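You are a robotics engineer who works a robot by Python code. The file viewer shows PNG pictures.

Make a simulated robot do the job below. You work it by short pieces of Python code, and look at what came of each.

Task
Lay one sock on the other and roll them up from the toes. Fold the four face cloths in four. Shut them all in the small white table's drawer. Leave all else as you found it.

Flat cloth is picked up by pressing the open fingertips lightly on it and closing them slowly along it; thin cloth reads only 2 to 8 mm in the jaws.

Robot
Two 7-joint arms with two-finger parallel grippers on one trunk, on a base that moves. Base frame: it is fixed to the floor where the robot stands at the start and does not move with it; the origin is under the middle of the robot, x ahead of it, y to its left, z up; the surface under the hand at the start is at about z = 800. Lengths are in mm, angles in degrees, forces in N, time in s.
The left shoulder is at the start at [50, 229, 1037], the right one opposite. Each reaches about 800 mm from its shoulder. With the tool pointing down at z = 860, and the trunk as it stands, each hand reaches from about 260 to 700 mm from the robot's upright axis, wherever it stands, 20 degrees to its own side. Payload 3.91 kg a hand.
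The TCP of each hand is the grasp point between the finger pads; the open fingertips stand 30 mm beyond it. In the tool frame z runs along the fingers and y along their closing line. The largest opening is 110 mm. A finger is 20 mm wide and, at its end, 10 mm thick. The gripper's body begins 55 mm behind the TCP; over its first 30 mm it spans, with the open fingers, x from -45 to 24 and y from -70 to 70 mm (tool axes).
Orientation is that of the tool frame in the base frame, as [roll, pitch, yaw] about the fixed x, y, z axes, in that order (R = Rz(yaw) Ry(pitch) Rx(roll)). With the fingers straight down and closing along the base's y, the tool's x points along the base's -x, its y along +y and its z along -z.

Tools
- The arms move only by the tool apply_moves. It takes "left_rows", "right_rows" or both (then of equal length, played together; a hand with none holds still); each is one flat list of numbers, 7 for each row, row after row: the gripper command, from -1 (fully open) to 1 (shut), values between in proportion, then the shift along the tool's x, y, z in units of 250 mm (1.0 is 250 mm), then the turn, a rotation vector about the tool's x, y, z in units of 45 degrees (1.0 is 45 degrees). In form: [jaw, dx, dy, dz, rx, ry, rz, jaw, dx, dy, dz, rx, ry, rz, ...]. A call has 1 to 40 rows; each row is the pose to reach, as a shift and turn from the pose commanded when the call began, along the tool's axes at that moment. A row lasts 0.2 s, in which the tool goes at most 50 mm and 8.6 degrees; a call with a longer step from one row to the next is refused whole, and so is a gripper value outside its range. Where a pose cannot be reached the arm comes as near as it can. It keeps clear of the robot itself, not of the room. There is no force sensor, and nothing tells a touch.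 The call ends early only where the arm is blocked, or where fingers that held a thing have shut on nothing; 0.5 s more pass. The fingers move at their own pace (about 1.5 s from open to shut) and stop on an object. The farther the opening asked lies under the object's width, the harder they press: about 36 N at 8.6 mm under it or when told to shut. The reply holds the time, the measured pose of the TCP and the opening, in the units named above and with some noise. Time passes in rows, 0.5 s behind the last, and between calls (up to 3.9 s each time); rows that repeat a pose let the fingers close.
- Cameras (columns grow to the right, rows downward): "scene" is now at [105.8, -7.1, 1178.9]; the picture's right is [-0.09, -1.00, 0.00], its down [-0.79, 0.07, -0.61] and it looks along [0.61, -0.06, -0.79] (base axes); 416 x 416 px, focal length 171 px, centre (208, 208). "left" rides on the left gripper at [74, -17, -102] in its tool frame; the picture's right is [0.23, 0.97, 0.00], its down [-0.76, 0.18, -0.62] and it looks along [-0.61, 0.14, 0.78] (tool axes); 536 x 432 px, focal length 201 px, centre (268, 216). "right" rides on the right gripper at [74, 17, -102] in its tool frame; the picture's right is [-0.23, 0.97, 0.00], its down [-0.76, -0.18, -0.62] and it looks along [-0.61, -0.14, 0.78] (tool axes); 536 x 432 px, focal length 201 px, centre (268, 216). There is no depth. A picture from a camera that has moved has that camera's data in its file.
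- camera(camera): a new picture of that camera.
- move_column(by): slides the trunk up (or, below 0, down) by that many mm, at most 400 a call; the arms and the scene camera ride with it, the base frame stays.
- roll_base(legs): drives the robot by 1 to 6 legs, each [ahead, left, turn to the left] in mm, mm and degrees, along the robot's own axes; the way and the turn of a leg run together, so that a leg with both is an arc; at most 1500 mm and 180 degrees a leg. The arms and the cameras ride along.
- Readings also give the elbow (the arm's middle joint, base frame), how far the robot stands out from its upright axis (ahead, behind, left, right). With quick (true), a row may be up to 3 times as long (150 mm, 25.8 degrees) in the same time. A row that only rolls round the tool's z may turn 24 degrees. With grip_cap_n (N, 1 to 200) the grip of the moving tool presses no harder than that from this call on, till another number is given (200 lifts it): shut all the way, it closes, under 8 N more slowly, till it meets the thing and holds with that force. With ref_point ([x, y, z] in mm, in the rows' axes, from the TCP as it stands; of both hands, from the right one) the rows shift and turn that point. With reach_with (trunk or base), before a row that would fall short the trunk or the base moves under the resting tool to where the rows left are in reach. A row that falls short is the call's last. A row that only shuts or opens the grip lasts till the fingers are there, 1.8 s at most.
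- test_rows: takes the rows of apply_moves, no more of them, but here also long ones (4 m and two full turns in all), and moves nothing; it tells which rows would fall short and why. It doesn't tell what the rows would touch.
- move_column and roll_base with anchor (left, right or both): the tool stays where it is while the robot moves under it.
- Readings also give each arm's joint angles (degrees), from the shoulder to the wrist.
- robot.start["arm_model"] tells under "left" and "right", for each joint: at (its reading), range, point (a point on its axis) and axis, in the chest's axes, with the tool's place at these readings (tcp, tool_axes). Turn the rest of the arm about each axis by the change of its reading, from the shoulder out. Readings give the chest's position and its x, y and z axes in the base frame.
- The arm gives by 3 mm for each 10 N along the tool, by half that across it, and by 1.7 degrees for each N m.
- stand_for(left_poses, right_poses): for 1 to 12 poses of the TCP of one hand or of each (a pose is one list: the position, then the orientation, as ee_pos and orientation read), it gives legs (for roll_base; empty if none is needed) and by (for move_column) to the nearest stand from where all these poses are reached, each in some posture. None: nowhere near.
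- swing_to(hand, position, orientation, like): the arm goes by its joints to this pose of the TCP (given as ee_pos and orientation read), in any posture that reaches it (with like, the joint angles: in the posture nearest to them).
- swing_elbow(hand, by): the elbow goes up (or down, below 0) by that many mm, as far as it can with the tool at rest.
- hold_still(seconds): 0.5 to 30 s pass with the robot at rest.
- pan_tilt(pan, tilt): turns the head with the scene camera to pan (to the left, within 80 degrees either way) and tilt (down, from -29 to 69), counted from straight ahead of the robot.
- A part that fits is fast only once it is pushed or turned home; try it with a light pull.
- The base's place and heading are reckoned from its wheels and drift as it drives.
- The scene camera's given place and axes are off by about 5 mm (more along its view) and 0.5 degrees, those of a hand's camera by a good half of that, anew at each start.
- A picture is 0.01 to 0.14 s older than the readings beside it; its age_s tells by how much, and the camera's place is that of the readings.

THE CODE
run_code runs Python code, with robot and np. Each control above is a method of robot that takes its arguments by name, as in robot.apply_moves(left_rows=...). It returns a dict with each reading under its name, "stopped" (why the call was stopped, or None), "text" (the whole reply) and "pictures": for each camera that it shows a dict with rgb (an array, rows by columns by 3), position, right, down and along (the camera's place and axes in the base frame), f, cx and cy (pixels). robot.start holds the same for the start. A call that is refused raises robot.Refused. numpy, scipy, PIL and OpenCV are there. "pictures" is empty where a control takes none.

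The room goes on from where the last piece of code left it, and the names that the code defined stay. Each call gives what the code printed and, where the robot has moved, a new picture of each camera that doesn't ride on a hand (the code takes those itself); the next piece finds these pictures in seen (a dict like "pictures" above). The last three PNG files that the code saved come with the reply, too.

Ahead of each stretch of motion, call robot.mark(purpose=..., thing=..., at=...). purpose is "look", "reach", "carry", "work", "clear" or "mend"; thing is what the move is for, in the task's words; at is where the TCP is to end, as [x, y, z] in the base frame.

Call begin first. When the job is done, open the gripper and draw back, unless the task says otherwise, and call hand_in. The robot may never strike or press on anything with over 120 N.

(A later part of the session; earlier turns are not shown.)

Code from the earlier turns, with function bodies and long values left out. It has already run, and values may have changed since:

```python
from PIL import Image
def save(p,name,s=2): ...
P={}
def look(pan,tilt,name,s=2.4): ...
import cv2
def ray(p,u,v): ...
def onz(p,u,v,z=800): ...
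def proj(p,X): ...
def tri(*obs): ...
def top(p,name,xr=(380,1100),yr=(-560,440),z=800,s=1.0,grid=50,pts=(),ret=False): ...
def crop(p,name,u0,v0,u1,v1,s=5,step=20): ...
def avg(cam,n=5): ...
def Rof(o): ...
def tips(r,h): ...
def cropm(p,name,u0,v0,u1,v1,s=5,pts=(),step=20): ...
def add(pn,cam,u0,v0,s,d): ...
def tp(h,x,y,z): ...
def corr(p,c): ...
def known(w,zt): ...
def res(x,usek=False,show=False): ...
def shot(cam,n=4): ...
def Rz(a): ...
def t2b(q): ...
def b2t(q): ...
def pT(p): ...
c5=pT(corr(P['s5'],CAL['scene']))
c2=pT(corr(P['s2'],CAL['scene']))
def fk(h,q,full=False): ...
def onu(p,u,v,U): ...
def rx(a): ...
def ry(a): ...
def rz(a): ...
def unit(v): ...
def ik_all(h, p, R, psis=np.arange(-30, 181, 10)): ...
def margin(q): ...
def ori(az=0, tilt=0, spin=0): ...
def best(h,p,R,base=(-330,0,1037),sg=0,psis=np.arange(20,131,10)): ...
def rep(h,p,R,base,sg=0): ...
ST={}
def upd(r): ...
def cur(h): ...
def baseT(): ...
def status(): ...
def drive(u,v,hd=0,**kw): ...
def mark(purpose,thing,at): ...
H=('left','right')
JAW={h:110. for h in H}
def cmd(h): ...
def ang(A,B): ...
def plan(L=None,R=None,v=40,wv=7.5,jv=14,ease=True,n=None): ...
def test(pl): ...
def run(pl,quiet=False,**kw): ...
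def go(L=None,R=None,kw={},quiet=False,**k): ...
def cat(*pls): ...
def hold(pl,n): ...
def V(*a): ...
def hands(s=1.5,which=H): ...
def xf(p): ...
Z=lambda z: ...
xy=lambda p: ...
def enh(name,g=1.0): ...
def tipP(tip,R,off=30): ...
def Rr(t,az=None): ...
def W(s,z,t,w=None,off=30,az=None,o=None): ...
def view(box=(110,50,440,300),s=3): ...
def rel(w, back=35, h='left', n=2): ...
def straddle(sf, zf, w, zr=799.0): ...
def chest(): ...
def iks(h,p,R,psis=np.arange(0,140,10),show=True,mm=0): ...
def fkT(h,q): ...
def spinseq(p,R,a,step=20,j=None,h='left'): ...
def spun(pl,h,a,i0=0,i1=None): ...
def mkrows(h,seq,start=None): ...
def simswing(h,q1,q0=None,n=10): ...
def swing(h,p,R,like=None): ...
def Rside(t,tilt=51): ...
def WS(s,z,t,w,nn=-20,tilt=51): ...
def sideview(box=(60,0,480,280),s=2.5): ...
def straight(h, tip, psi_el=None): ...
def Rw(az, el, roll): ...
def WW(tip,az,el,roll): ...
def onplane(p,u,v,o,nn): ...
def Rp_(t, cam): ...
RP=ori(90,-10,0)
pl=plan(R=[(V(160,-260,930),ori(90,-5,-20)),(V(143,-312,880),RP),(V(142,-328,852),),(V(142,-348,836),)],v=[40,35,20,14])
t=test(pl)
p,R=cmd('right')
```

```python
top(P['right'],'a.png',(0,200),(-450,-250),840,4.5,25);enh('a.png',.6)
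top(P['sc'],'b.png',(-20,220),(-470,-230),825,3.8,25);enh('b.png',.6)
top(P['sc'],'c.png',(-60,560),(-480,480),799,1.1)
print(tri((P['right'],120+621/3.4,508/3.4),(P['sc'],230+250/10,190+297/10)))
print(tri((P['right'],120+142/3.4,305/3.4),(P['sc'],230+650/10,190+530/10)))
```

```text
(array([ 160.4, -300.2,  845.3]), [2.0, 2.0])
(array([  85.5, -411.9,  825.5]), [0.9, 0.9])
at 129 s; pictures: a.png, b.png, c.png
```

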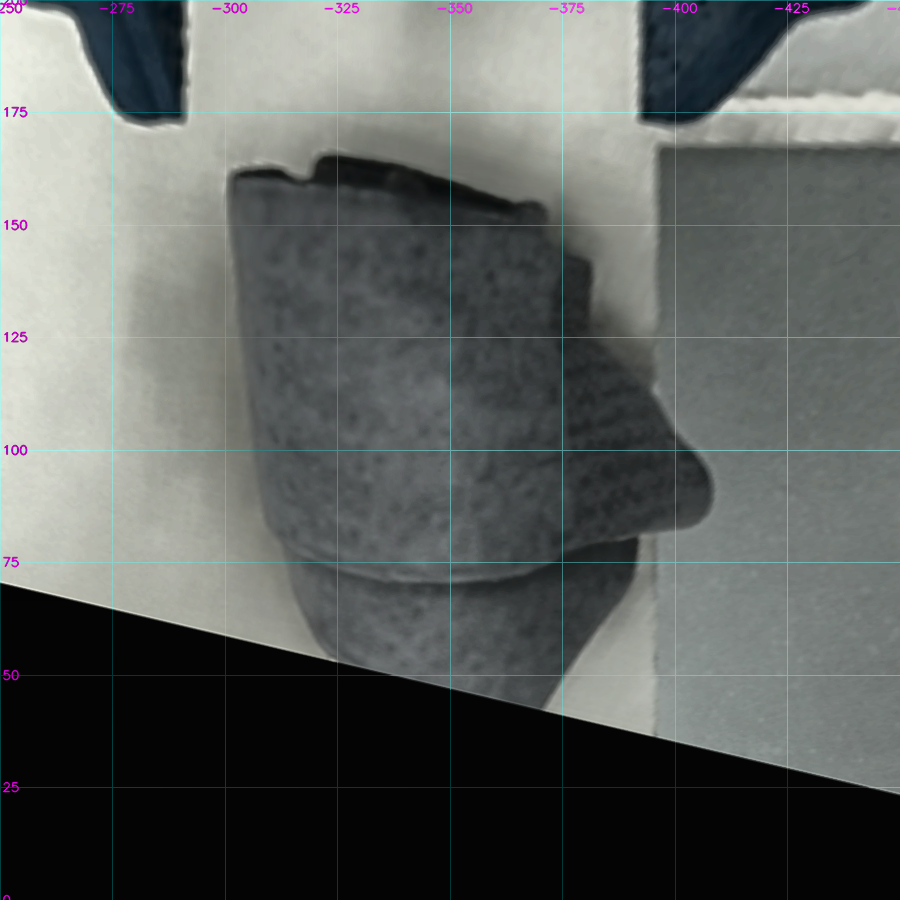

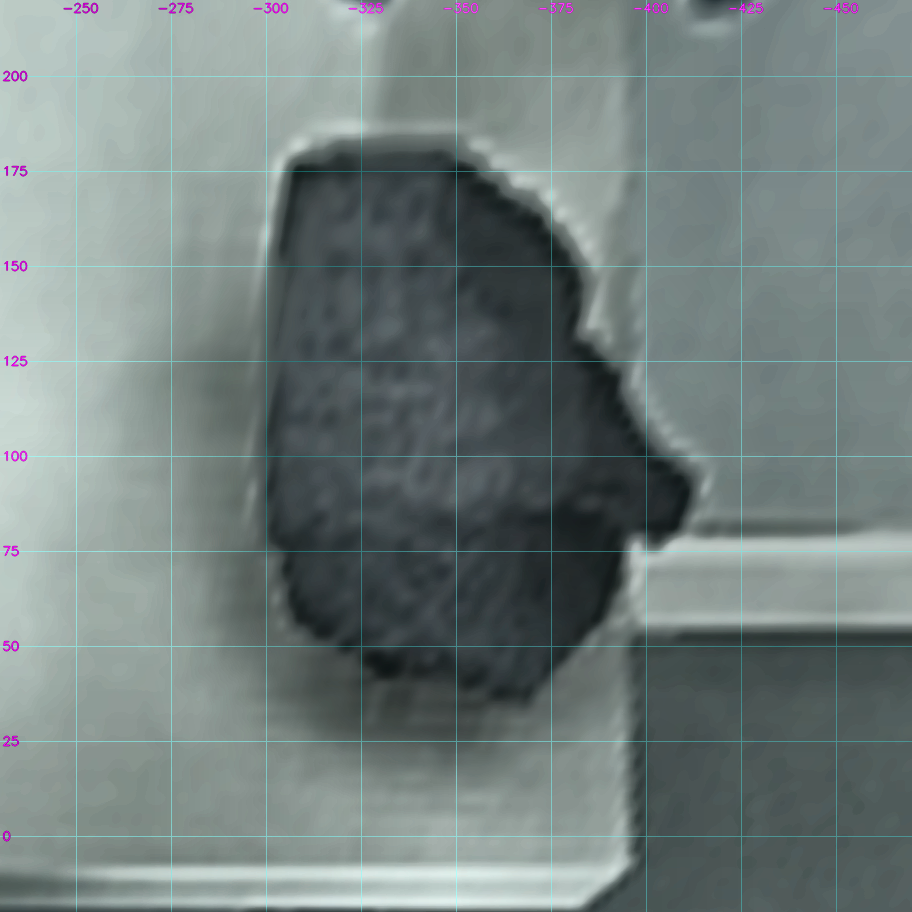

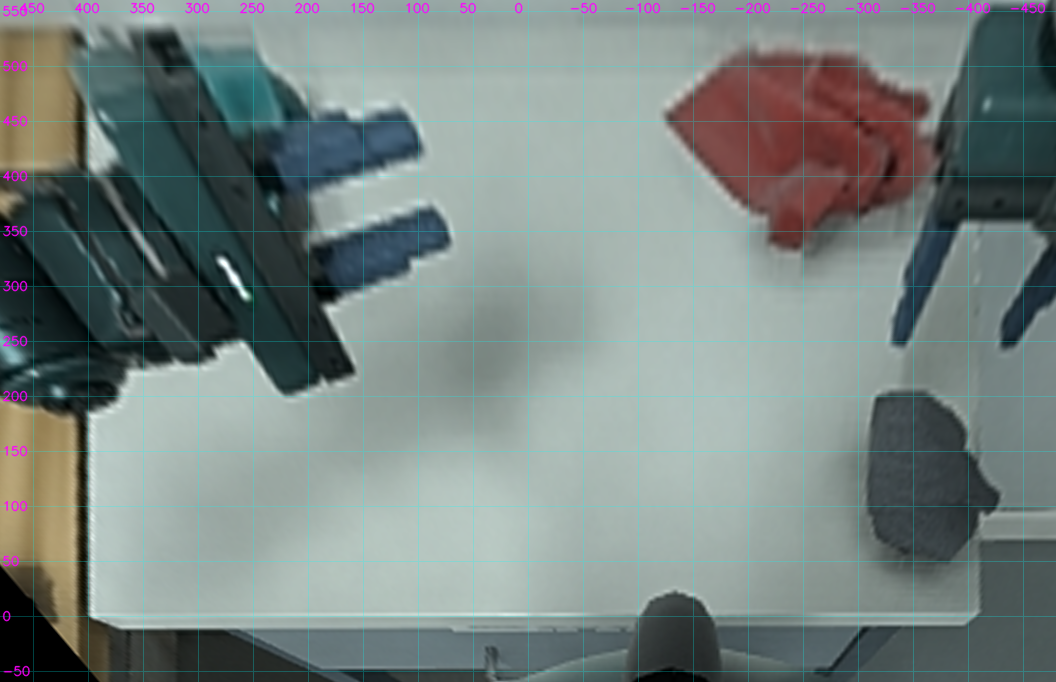

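```python
def mask(p,col):
    hsv=cv2.cvtColor(np.asarray(p['rgb']).astype(np.uint8),cv2.COLOR_RGB2HSV).astype(int);h,s,v=hsv[...,0],hsv[...,1],hsv[...,2]
    return dict(purple=(h>120)&(h<150)&(s>70),yellow=(h>18)&(h<35)&(s>130),red=((h<10)|(h>170))&(s>70),teal=(h>82)&(h<97)&(s>110)&(v>70))[col]
crop(P['a1'],'a.png',95,55,335,110,4.4,10);crop(P['sc'],'b.png',35,55,275,110,4.4,10)
Image.fromarray(np.concatenate([np.array(Image.open('a.png')),np.array(Image.open('b.png'))],0)).save('a.png')
import os;os.remove('b.png')
```

```text
at 129 s; pictures: a.png
```

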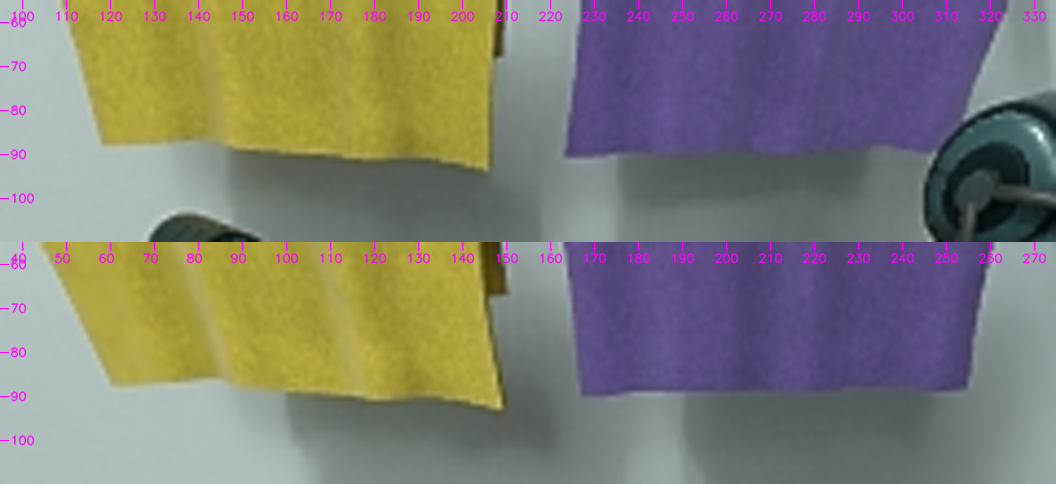

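```python
A=P['a1'];Bp=P['sc']
f1=lambda X,Y:(A,95+X/4.4,55+Y/4.4);f2=lambda X,Y:(Bp,35+X/4.4,55+(Y-242)/4.4)
C={}
C['yl']=tri(f1(103,145),f2(113,387),(c5,111,98.6));C['yr']=tri(f1(489,171),f2(503,410),(c5,185,101.6))
C['pl']=tri(f1(565,157),f2(582,396),(c5,198,99.4));C['pr']=tri(f2(968,390),(c5,259.6,96.8),(c2,262.5,199.8))
C['yb']=tri(f1(502,57),f2(509,294))
for k,v in C.items(): print(k,v)
pc={'left':C['pl'][0],'right':C['pr'][0]}
for h,s in(('left',1),('right',-1)):
    R=Rp_(140,s);tip=pc[h]+V(0,-s*16,18)-R[:,2]*70
    L=iks(h,tipP(tip,R),R,[70,80,90],mm=5)
    q1=[q for ps,q,e in L if q[5]<0][1];simswing(h,q1,n=6)
```

```text
yl (array([ 400.8,  292. , 1162.9]), [0.6, 1.4, 1.1])
yr (array([ 395.1,   31.8, 1151. ]), [0.8, 0.8, 1.2])
pl (array([ 405.6,  -20.7, 1157.1]), [1.2, 0.9, 1.2])
pr (array([ 397.1, -281. , 1163.5]), [1.6, 1.8, 0.3])
yb (array([ 437.3,   23.8, 1206.6]), [0.4, 0.4])
70 [ 62  19 -74  69 -86 -68  37] [  5. 172. 985.]
70 [  62   19  -74   69   94   68 -143] [  5. 172. 985.]
80 [ 67  20 -85  69 -78 -74  38] [  15.  177. 1010.]
80 [  67   20  -85   69  102   74 -142] [  15.  177. 1010.]
90 [ 73  20 -95  69 -70 -79  40] [  24.  177. 1036.]
90 [  73   20  -95   69  110   79 -140] [  24.  177. 1036.]
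tip [164.   4. 984.] cam [  27.   76. 1020.] wrist [  56.  193. 1015.] elb [-145.  376. 1143.]
tip [225.   9. 931.] cam [ 80.  75. 943.] wrist [  99.  170. 1014.] elb [-102.  355. 1139.]
tip [300.  16. 923.] cam [161.  91. 901.] wrist [ 138.  136. 1010.] elb [ -63.  328. 1126.]
tip [368.  12. 957.] cam [245. 100. 908.] wrist [ 170.   96. 1002.] elb [ -30.  296. 1104.]
tip [ 405.   -4. 1017.] cam [299.  94. 949.] wrist [194.  51. 990.] elb [  -5.  259. 1076.]
tip [ 401.  -22. 1079.] cam [307.  75. 995.] wrist [210.   6. 974.] elb [  10.  219. 1044.]
tip [ 361.  -37. 1121.] cam [ 274.   48. 1018.] wrist [219. -37. 953.] elb [  15.  177. 1010.]
70 [ 61  23 -73  74 -86 -67  37] [  -4. -474.  984.]
70 [  61   23  -73   74   94   67 -143] [  -4. -474.  984.]
80 [ 67  25 -84  74 -78 -73  37] [   7. -480. 1011.]
80 [  67   25  -84   74  102   73 -143] [   7. -480. 1011.]
90 [ 74  25 -94  74 -71 -79  39] [  17. -480. 1039.]
90 [  74   25  -94   74  109   79 -141] [  17. -480. 1039.]
tip [ 152. -334.  906.] cam [  67. -335. 1041.] wrist [ 152. -335. 1126.] elb [ -29. -575. 1131.]
tip [ 209. -234.  907.] cam [ 110. -249. 1030.] wrist [ 168. -324. 1103.] elb [ -17. -561. 1114.]
tip [ 265. -159.  945.] cam [ 165. -195. 1063.] wrist [ 182. -313. 1078.] elb [  -7. -546. 1095.]
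tip [ 316. -124. 1006.] cam [ 217. -198. 1108.] wrist [ 194. -301. 1051.] elb [   0. -530. 1075.]
tip [ 353. -136. 1070.] cam [ 253. -248. 1123.] wrist [ 203. -289. 1022.] elb [   5. -514. 1054.]
tip [ 367. -189. 1115.] cam [ 266. -310. 1091.] wrist [ 208. -277.  991.] elb [   7. -497. 1033.]
tip [ 352. -265. 1128.] cam [ 265. -350. 1024.] wrist [ 211. -265.  959.] elb [   7. -480. 1011.]
at 129 s; pictures: none, as the robot has not moved
```

```python
SG={'left':1,'right':-1}
mark('reach','purple face cloth',pc['right'])
for h in('right','left'):
    s=SG[h];R=Rp_(140,s);tip=pc[h]+V(0,-s*16,18)-R[:,2]*70
    L=iks(h,tipP(tip,R),R,[80],mm=5,show=False)
    q1=[q for ps,q,e in L if q[5]<0][0]
    r=swing(h,tipP(tip,R),R,q1)
hands(1.5)
P['sc']=pT(shot('scene',4));crop(P['sc'],'b.png',120,30,310,190,5.5)
```

```text
Traceback (most recent call last):
  File "code66", line 7, in <module>
    r=swing(h,tipP(tip,R),R,q1)
  File "code36", line 5, in swing
    r=upd(robot.swing_to(**kw));CMD[h]=None
          ~~~~~~~~~~~~~~^^^^^^
Refused: it found no way there; nothing moved
at 129 s; pictures: scene
```

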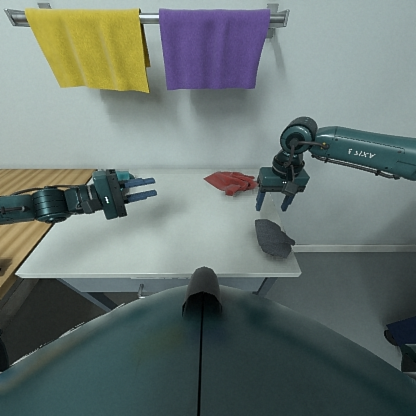

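```python
def jpath(h,q1,w,N,q0=None,pend=None):
    q0=np.array(ST[h+'_joint angles'] if q0 is None else q0);p0,R0=cmd(h);pf,Rf,_=fkT(h,q0);out=[]
    sp=np.ones(N);sp[0]=sp[-1]=.5
    for a in np.cumsum(sp)/sp.sum():
        p,R,_=fkT(h,q0+(np.array(q1)-q0)*a)
        out.append((p+(p0-pf)*(1-a),R,JAW[h]+(w-JAW[h])*a))
    return out
def maxstep(h,s):
    s=[cmd(h)]+list(s);return max(np.linalg.norm(a[0]-b[0]) for a,b in zip(s,s[1:])),max(ang(a[1],b[1]) for a,b in zip(s,s[1:]))
Q1={}
for h in H:
    s=SG[h];R=Rp_(140,s);tip=pc[h]+V(0,-s*16,18)-R[:,2]*70
    L=iks(h,tipP(tip,R),R,[80],mm=5,show=False);Q1[h]=[q for ps,q,e in L if q[5]<0][0]
for N in(26,30,34,38):
    pl={h:jpath(h,Q1[h],56,N) for h in H};print(N,[maxstep(h,pl[h]) for h in H])
    if max(maxstep(h,pl[h])[1] for h in H)<8.4: break
test(pl)
```

```text
26 [(np.float64(18.038316383058824), np.float64(10.369814742546748)), (np.float64(25.188894632812907), np.float64(9.937689867829107))]
30 [(np.float64(15.580576280728298), np.float64(8.947560896635574)), (np.float64(21.78082188918098), np.float64(8.567369796483764))]
34 [(np.float64(13.712158274750418), np.float64(7.868264119686348)), (np.float64(19.18394738657202), np.float64(7.529102527320742))]
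34 rows: every row is in reach
at 129 s; pictures: scene
```

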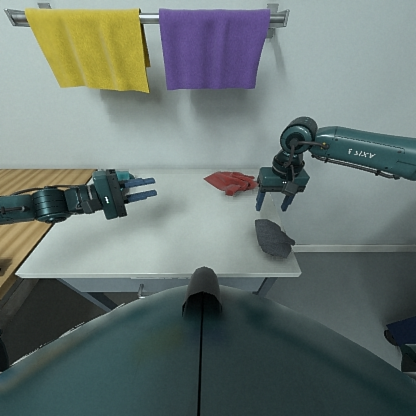

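```python
run({h:s[:24] for h,s in pl.items()})
if all(ST[h+'_joint angles'][5]<0 for h in H):
    run({h:s[24:] for h,s in pl.items()})
    hands(1.5)
P['sc']=pT(shot('scene',4));crop(P['sc'],'b.png',120,30,310,190,5.5)
```

```text
left [ 379.8   -2.6 1028.3] err [ 0.2  0.2 -0.3] 0.2deg w 45.1 q [  85   33 -107   83  -41  -50   72]
right [ 338.3 -166.3 1075.4] err [ 0.3 -1.1  0.5] 0.2deg w 59.6 q [ 60  27 -64  82 -95 -13 -10]
left [ 341.2  -37.3 1098.2] err [-0.1 -0.5 -0.2] 0.2deg w 54.3 q [  81   18 -109   69  -60  -86   43]
right [ 333.8 -266.3 1105.3] err [ 1.  -1.3  0.4] 0.2deg w 56.6 q [  51   19  -56   74 -100  -56   38]
at 137 s; pictures: scene, h.png, b.png
```

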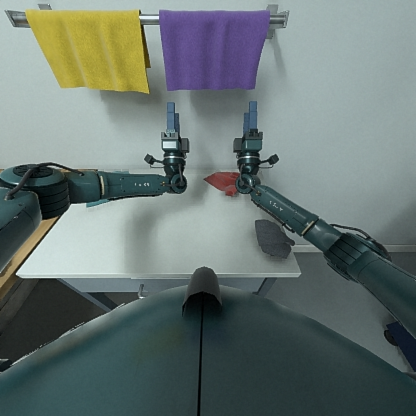

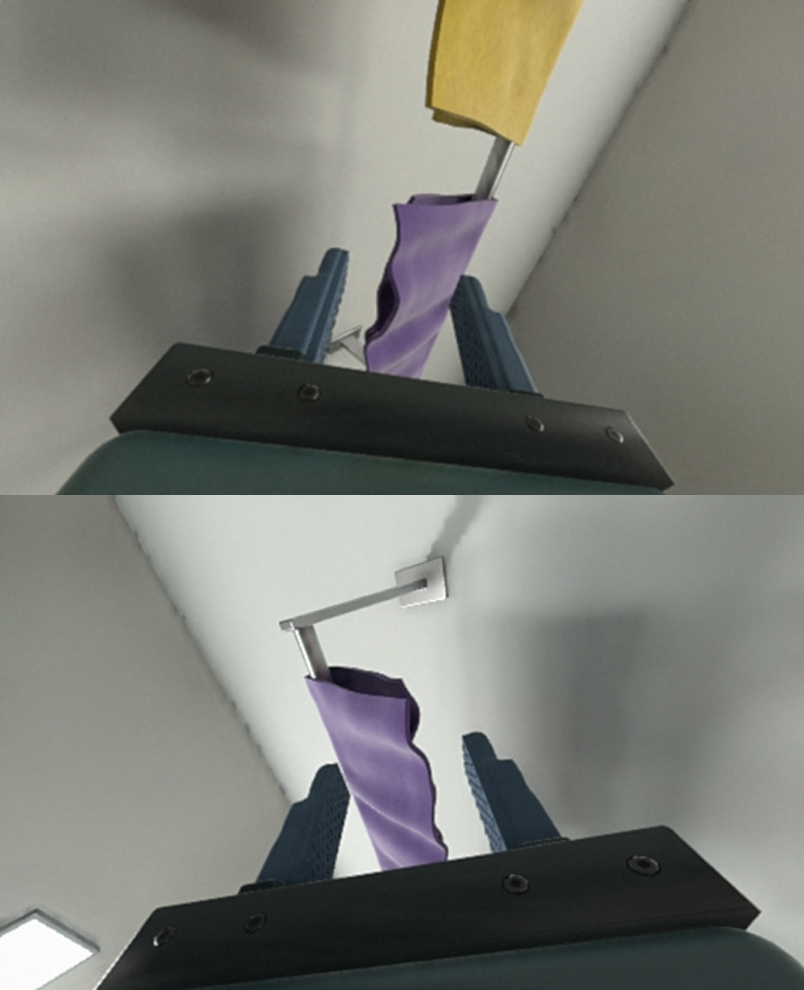

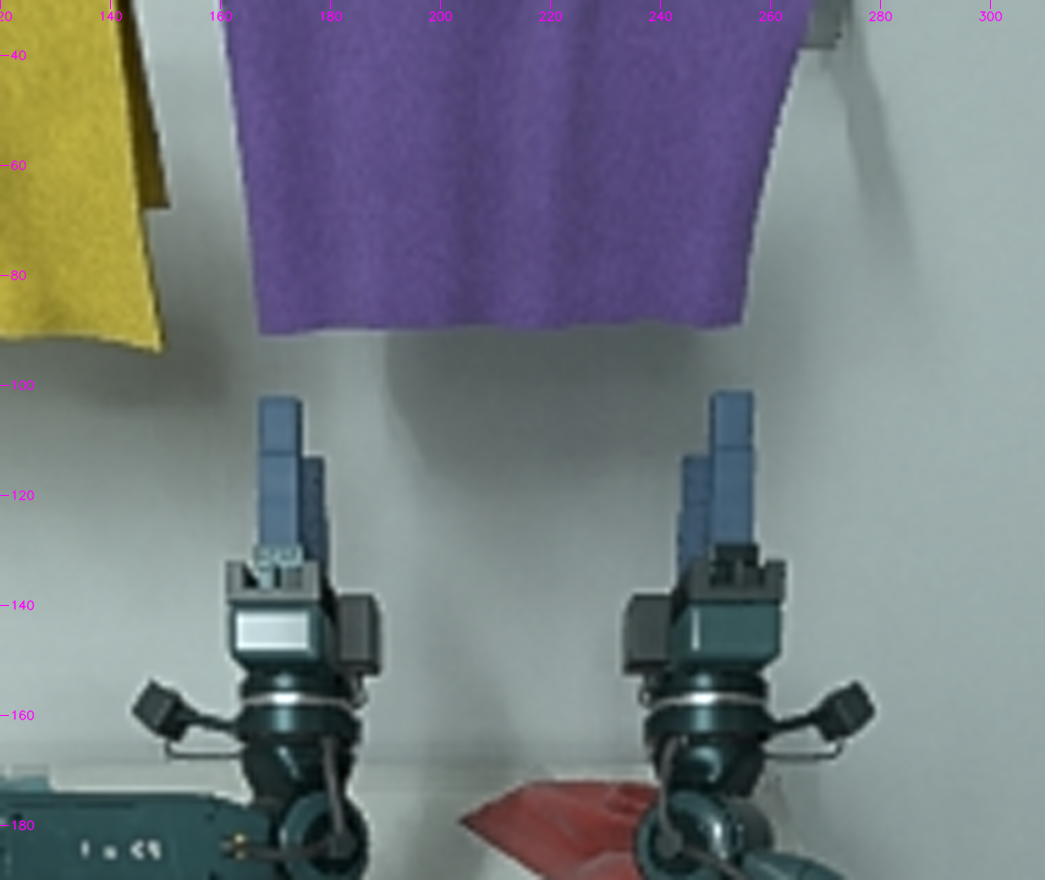

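```python
cl,e1=tri((P['left'],393/1.5,205/1.5),(P['sc'],120+259/5.5,30+335/5.5));cr,e2=tri((P['right'],410/1.5,205/1.5),(P['sc'],120+742/5.5,30+326/5.5))
print(cl,e1,cr,e2)
def closest(p,u,v,X):
    o,dd=ray(p,u,v);return o+dd*((X-o)@dd)
cl2=closest(P['left'],393/1.5,205/1.5,pc['left']);cr2=closest(P['right'],410/1.5,205/1.5,pc['right']);print(cl2,cr2)
cc={'left':(cl+cl2)/2,'right':(cr+cr2)/2}
G={h:(tipP(cc[h]+V(1,-SG[h]*16,21),Rp_(140,SG[h])),Rp_(140,SG[h]),56) for h in H}
go([G['left']],[G['right']],v=25)
hands(1.5)
```

```text
[ 403.4  -21.  1156.3] [0.1, 0.1] [ 394.  -281.4 1162.9] [0.3, 0.3]
[ 404.5  -21.6 1157.6] [ 395.4 -281.  1164.9]
left [ 385.7  -37.6 1154.6] err [ 0.1 -0.3 -0.4] 0.2deg w 54.3 q [  86   14 -107   59  -56  -78   47]
right [ 376.9 -266.  1162.3] err [ 0.4 -0.8  0.4] 0.3deg w 56.6 q [ 60  15 -54  65 -98 -51  40]
at 139 s; pictures: scene, h.png
```

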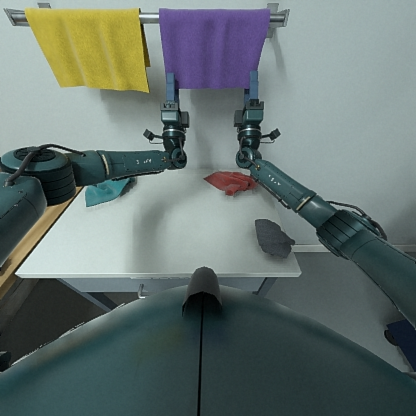

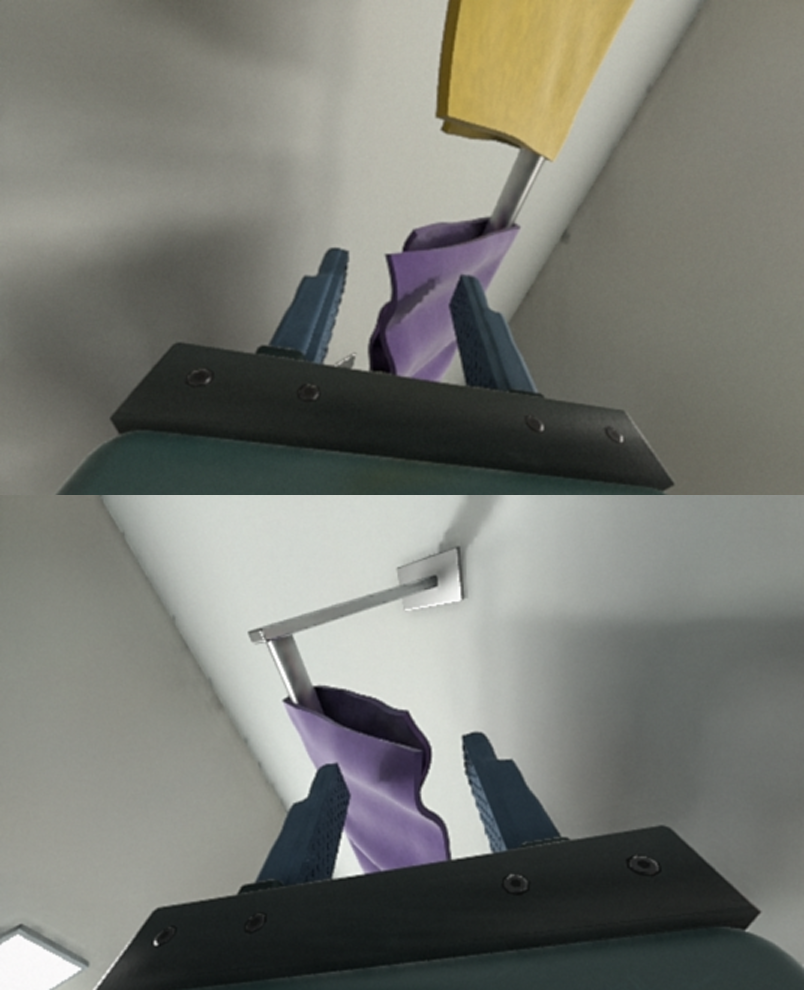

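```python
def jaws(ws,which=H,**kw):
    return run({h:[(*cmd(h),w) for w in ws] for h in which},**kw)
jaws([40,24,0,0],grip_cap_n=200)
hands(1.5)
```

```text
left [ 385.7  -37.5 1154.5] err [ 0.1 -0.2 -0.5] 0.2deg w 2.8 q [  86   15 -107   59  -56  -78   47]
right [ 376.8 -266.1 1162.1] err [ 0.4 -0.9  0.2] 0.3deg w 3.1 q [ 60  15 -54  65 -98 -51  40]
at 149 s; pictures: scene, h.png
```

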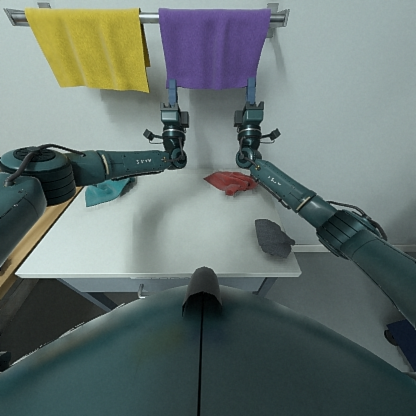

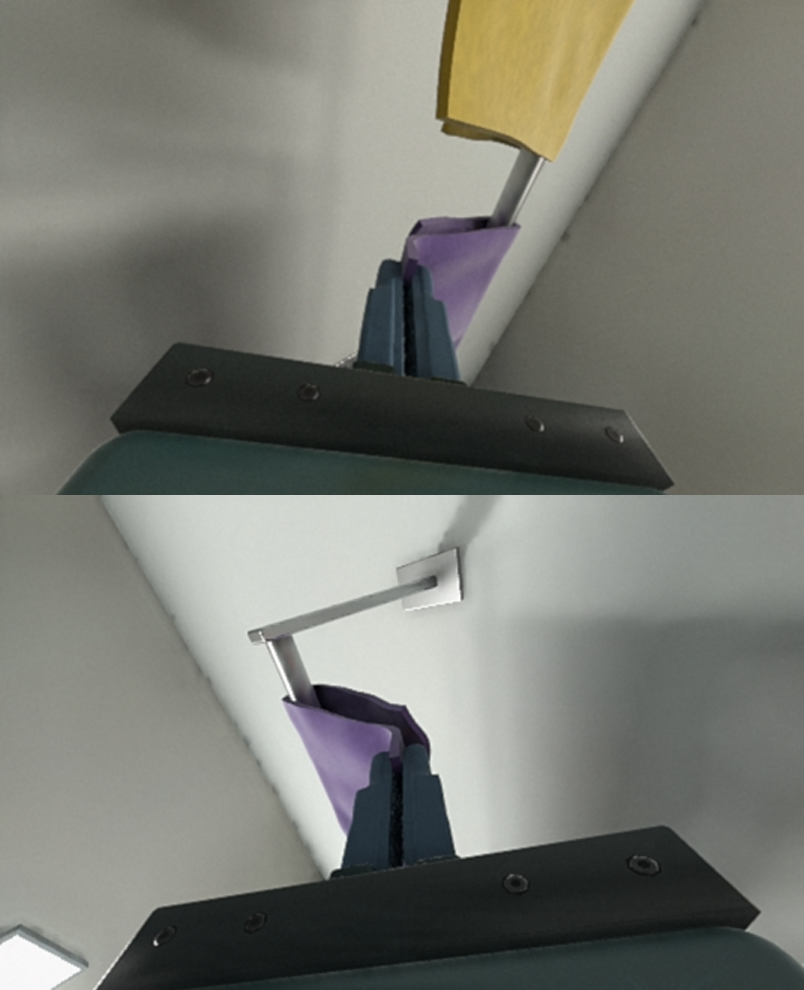

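```python
def pair(u,z,t,vc,half,w=None,du=0):
    return tuple((tipP(V(u+SG[h]*du,vc+SG[h]*half,z),Rp_(t,SG[h])),Rp_(t,SG[h]),w) for h in H)
def plan2(ws,**k): return plan([w[0] for w in ws],[w[1] for w in ws],**k)
pl=plan2([pair(345,1165,122,-150,114.5),pair(285,1140,98,-147,115),pair(245,1118,68,-143,115),pair(222,1100,35,-140,115),pair(205,1075,10,-139,115)],wv=8)
t=test(pl)
if 'every row' in t['text']:
    mark('carry','purple face cloth',[200,-24,1105]);run(pl)
    hands(1.5)
    P['sc']=pT(shot('scene',4));crop(P['sc'],'b.png',110,80,310,280,5)
```

```text
18 rows: every row is in reach
left [ 200.1  -24.3 1104.4] err [ 0.3 -0.3 -0.1] 0.5deg w 2.8 q [ 105   28  -81   86   94 -102  -31]
right [ 201.1 -255.  1104.6] err [ 1.3 -1.   0.1] 0.2deg w 3.1 q [  92   23  -60   86   79 -115  -32]
at 155 s; pictures: scene, h.png, b.png
```

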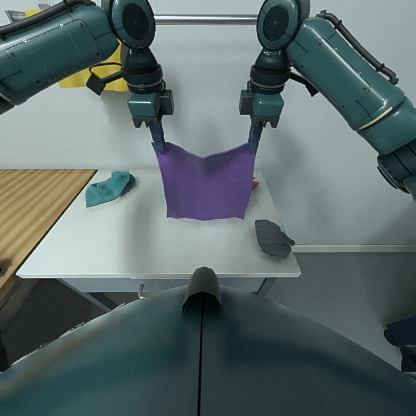

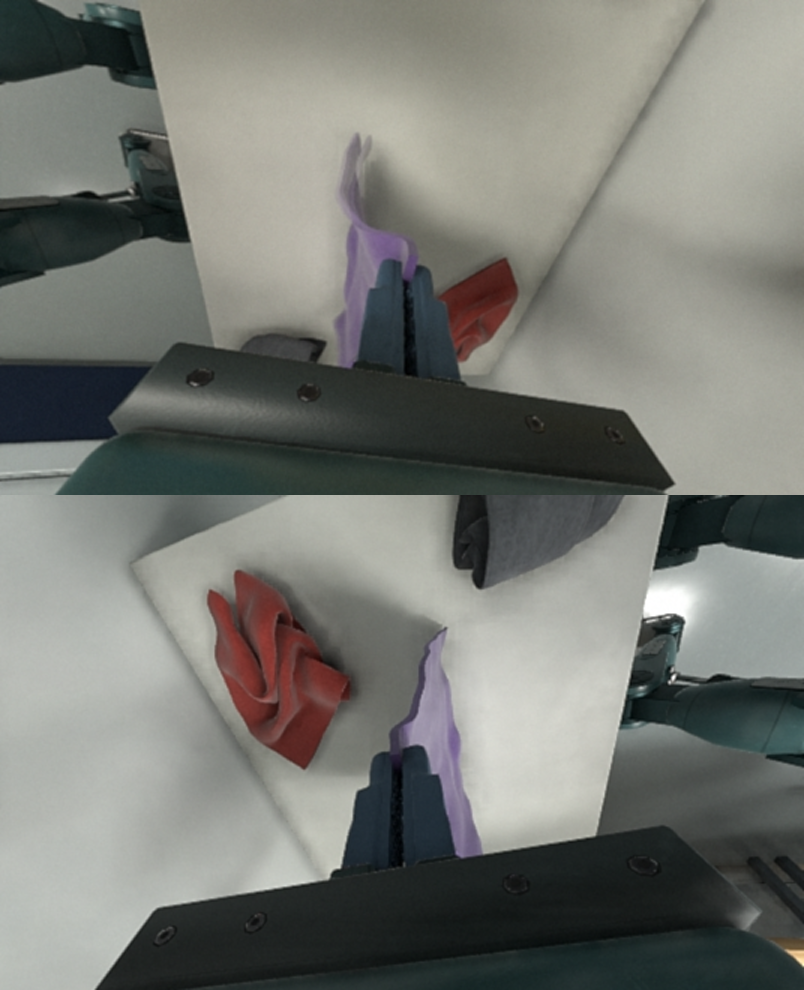

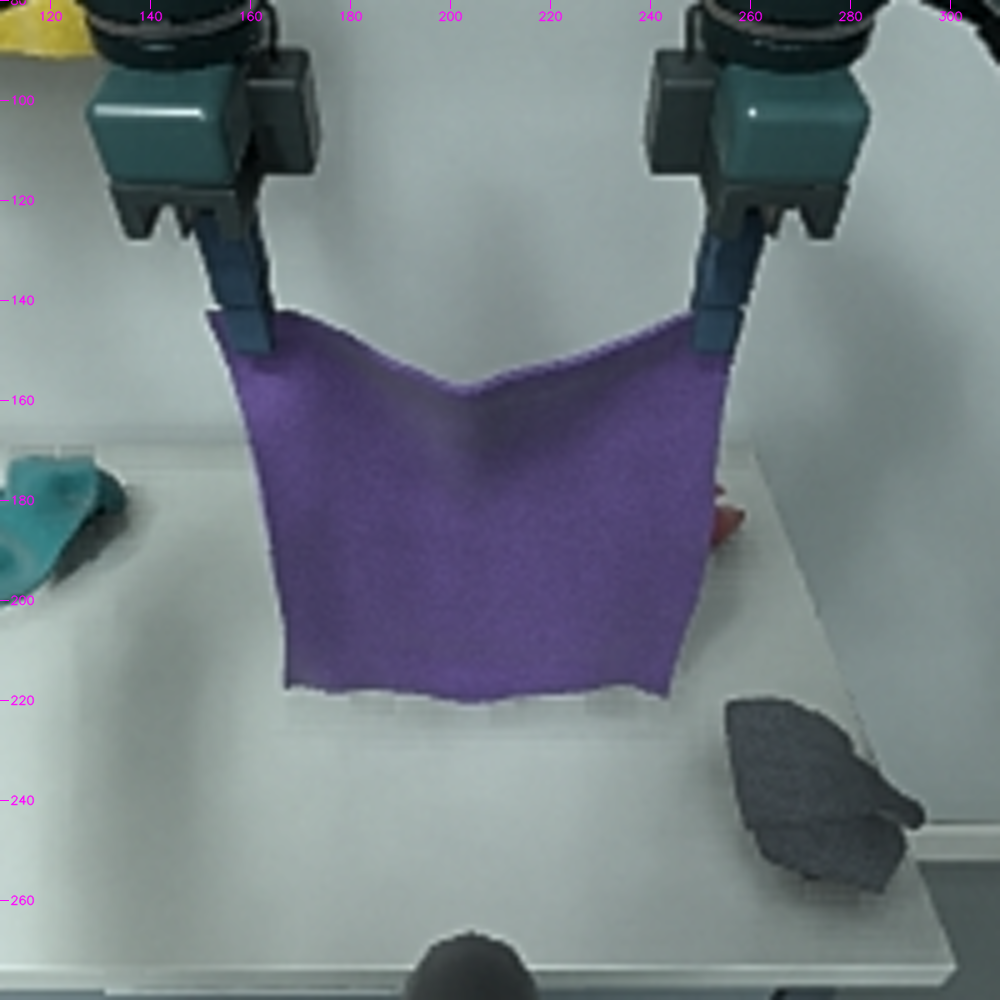

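```python
print(tri((P['left'],358/1.5,134/1.5),(P['sc'],110+285/5,80+688/5)),tri((P['right'],445/1.5,132/1.5),(P['sc'],110+668/5,80+697/5)))
vc,hf=-139,119.5
pl=plan2([pair(197,1052,12,vc,hf),pair(150,1015,12,vc,hf),pair(95,965,8,vc,hf),pair(45,915,0,vc,hf)],v=24)
t=test(cat(pl,{h:[(*pair(u,z,t_,vc,hf)[i][:2],0) for u,z,t_ in((80,900,-10),(130,860,-20),(165,815,-28))] for i,h in enumerate(H)}))
```

```text
(array([194.1,  -0.6, 821.5]), [1.1, 1.1]) (array([ 200.4, -273.2,  804.5]), [0.4, 0.4])
14 rows: every row is in reach
at 155 s; pictures: scene
```

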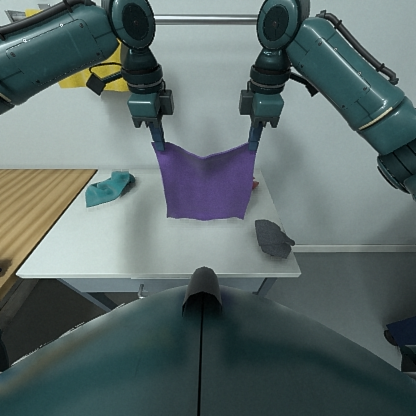

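```python
mark('work','purple face cloth',[170,-20,840])
pl=plan2([pair(190,1062,12,vc,hf),pair(148,1022,12,vc,hf),pair(93,970,8,vc,hf),pair(38,915,0,vc,hf)],v=24)
run(pl)
hands(1.5)
P['sc']=pT(shot('scene',4));crop(P['sc'],'b.png',110,120,310,300,5)
```

```text
left [ 38.  -19.4 944.8] err [-0.   0.1 -0.2] 0.2deg w 2.8 q [ 90  41 -87 125  91 -92  -6]
right [  38.9 -259.4  945.3] err [ 0.9 -0.9  0.3] 0.1deg w 3.1 q [ 83  40 -80 124  89 -98  -6]
at 158 s; pictures: scene, h.png, b.png
```

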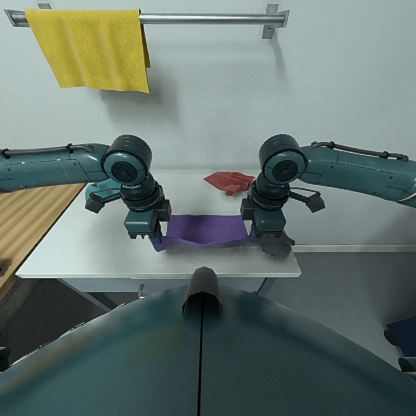

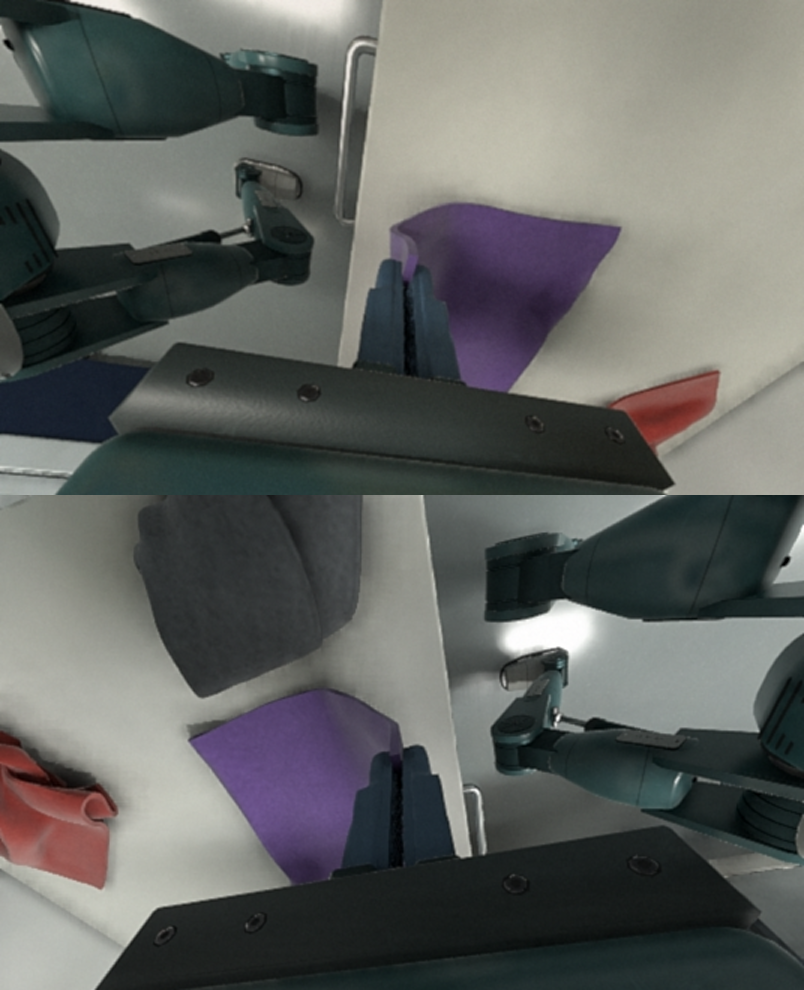

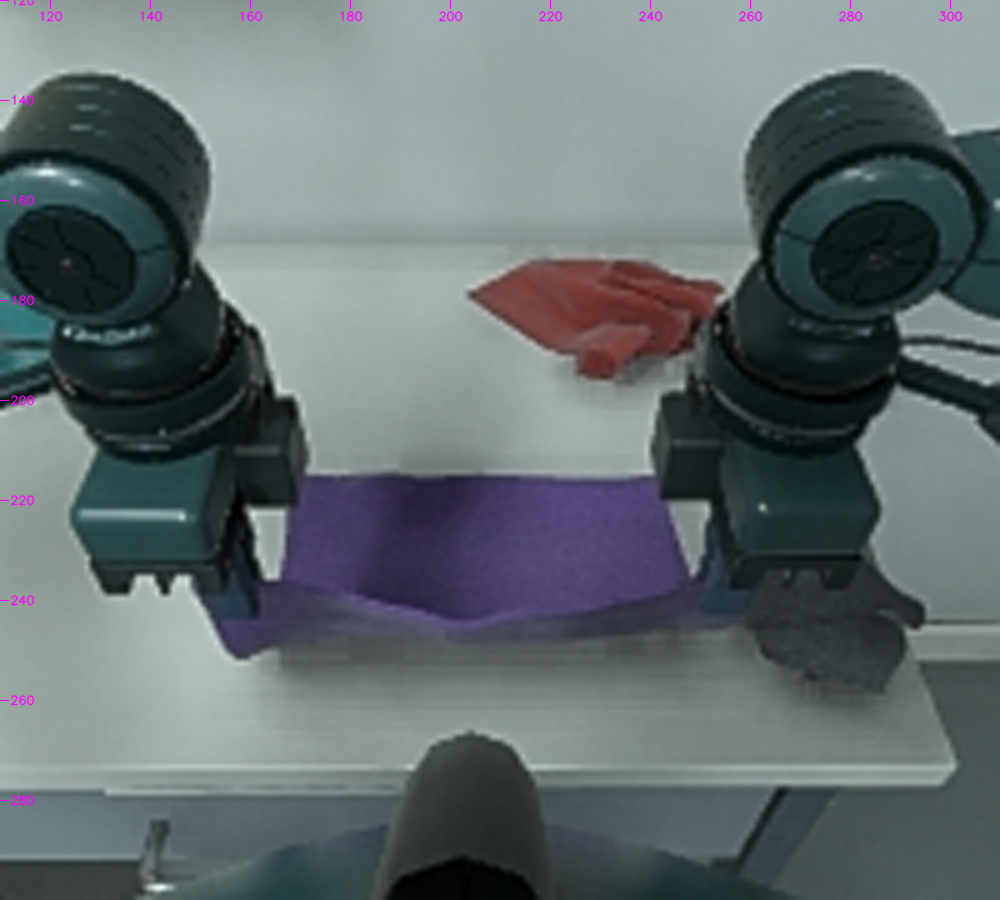

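```python
fl=onz(P['left'],620/1.5,227/1.5,802);fr=onz(P['right'],189/1.5,245/1.5,802);print(fl,fr)
top(P['sc'],'b.png',(0,300),(-330,50),801,2.5,25)
def foldover(fl,fr,offL,offR,lip=17,zend=815,stop=None):
    ws={h:[] for h in H}
    for h,c,off in(('left',fl,offL),('right',fr,offR)):
        p0=cmd(h)[0]+30*cmd(h)[1][:,2];ve=c[1]-SG[h]*off;ue=c[0]-lip
        for du,z,t,a in((-112,912,-8,.4),(-62,893,-17,.8),(-20,853,-25,1),(-3,826,-28,1)):
            R=Rp_(t,SG[h]);ws[h].append((tipP(V(ue+du,p0[1]+(ve-p0[1])*a,z),R),R))
    return ws
ws=foldover(fl,fr,20,13)
pl=plan(ws['left'],ws['right'],v=[30,28,24,16]);t=test(pl)
print([w[0] for w in ws['left']],[w[0] for w in ws['right']])
```

```text
[216.4   3.7 802. ] [ 221.1 -267.3  802. ]
10 rows: every row is in reach
[array([ 91.6, -18.2, 941.7]), array([146.2, -16.9, 921.7]), array([192.1, -16.3, 880.2]), array([210.5, -16.3, 852.5])] [array([  96.3, -256.8,  941.7]), array([ 150.9, -255.1,  921.7]), array([ 196.8, -254.3,  880.2]), array([ 215.2, -254.3,  852.5])]
at 158 s; pictures: scene, b.png
```

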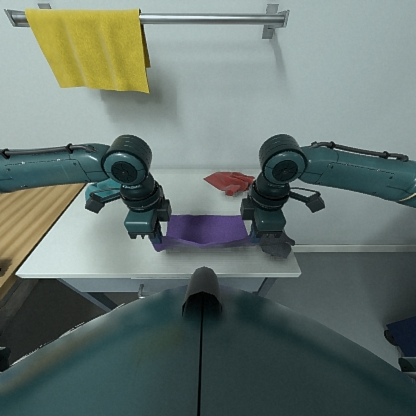

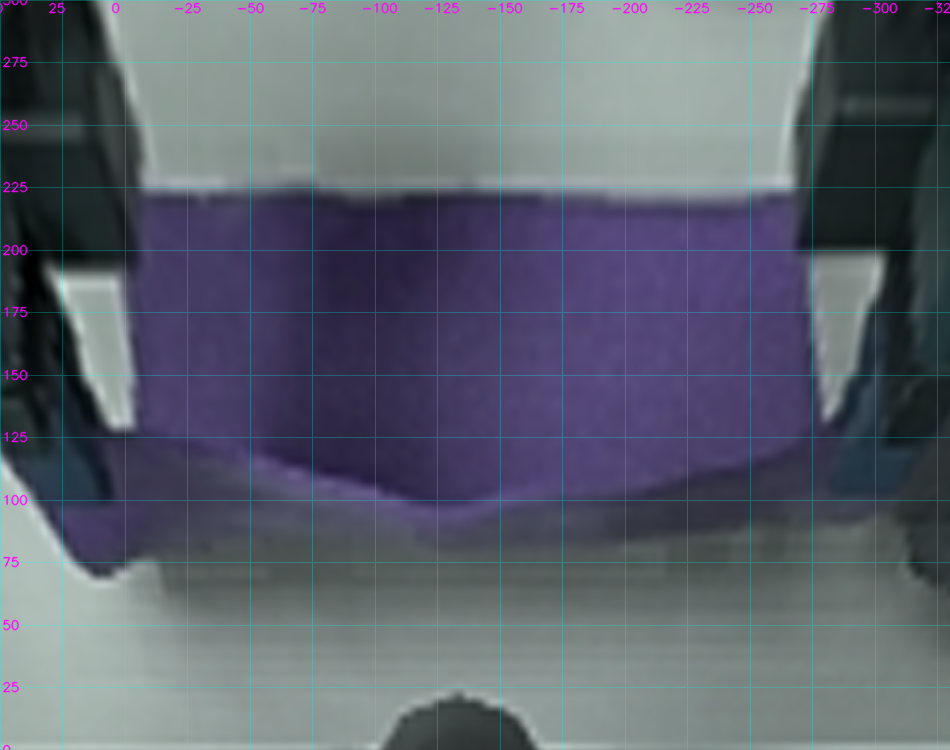

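```python
ws=foldover(fl,fr,18,11)
run(plan(ws['left'],ws['right'],v=[30,28,24,16]))
hands(1.7)
P['sc']=pT(shot('scene',4));crop(P['sc'],'b.png',130,160,290,280,6)
```

```text
left [209.6 -14.3 852.4] err [-0.9 -0.  -0.1] 0.2deg w 2.8 q [  80   12  -91   46  101 -104  -55]
right [ 215.2 -256.6  852.6] err [-0.  -0.4  0.1] 0.2deg w 3.1 q [  78    9  -84   40   94 -107  -57]
at 160 s; pictures: scene, h.png, b.png
```

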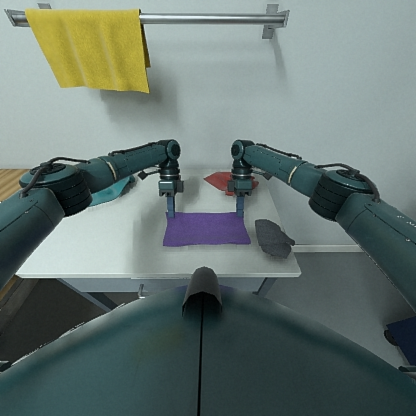

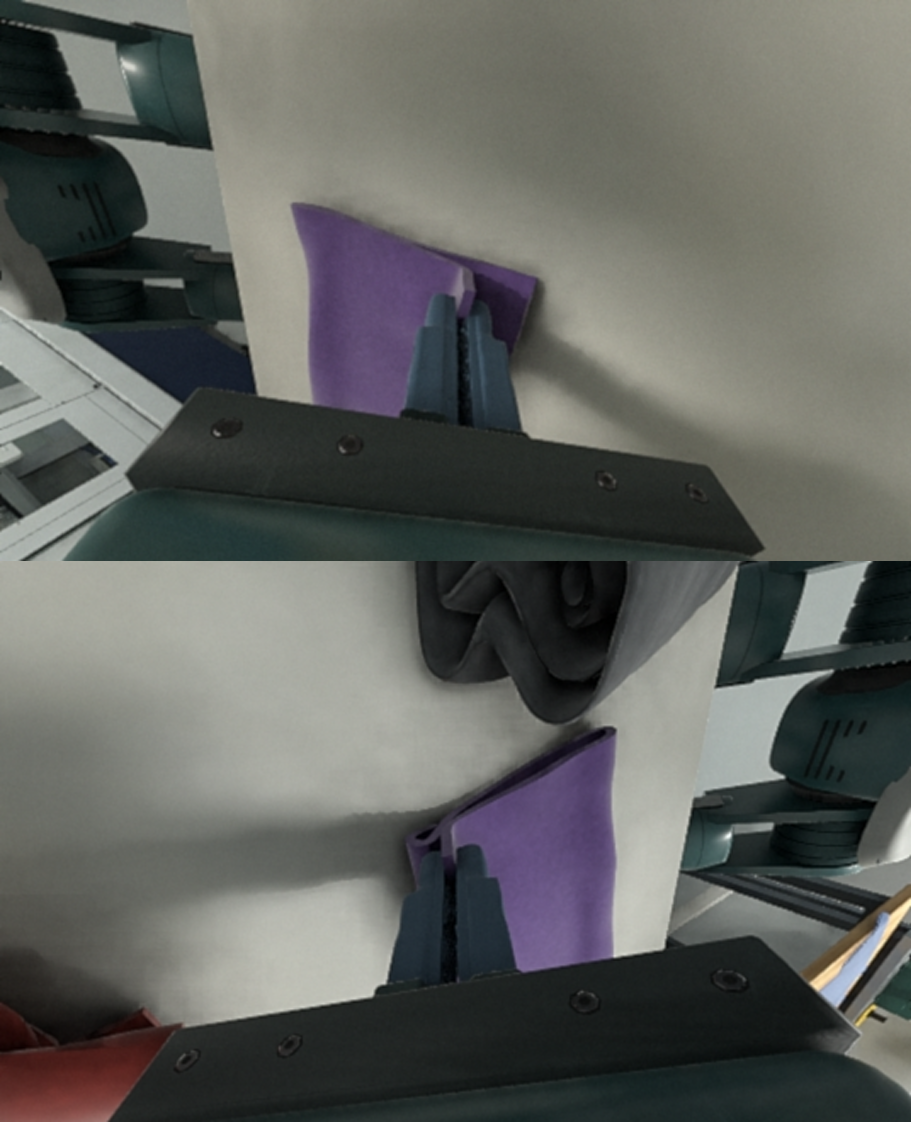

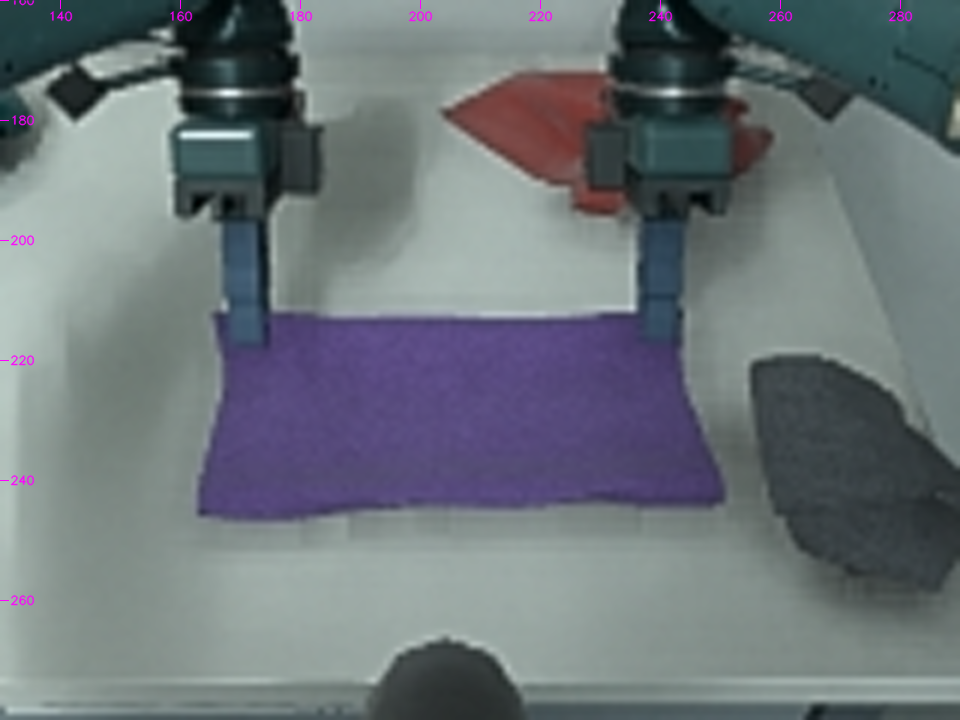

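```python
print(onz(P['left'],538/1.7,278/1.7,802),onz(P['right'],405/1.7,275/1.7,802))
pl=plan([(cmd('left')[0]+V(3,0,-13),)],[(cmd('right')[0]+V(3,0,-13),)],v=12,ease=False)
for h in H:
    p,R,_=pl[h][-1];y=R[:,1]*np.sign(R[2,1])
    pl[h]+=[(p+y*5,R,14),(p+y*9,R,22),(p+y*9,R,22)]+[(p+y*9-R[:,2]*k,R,22) for k in(8,24)]
mark('clear','purple face cloth',cmd('left')[0]+V(0,0,60))
run(pl,True)
go([(V(200,-10,905),Rp_(-8,1),40)],[(V(215,-255,915),Rp_(-8,-1),40)],v=30)
hands(1.5)
P['sc']=pT(shot('scene',6));top(P['sc'],'b.png',(0,300),(-330,50),803,2.5,25)
```

```text
[219.3   6.3 802. ] [ 211.9 -271.3  802. ]
left [200.5 -10.  904.8] err [ 0.5 -0.  -0.2] 0.3deg w 40.6 q [ 87  27 -90  78  93 -93 -39]
right [ 215.6 -255.9  915.3] err [ 0.6 -0.9  0.3] 0.1deg w 39.5 q [ 84  23 -83  72  89 -98 -40]
at 163 s; pictures: scene, h.png, b.png
```

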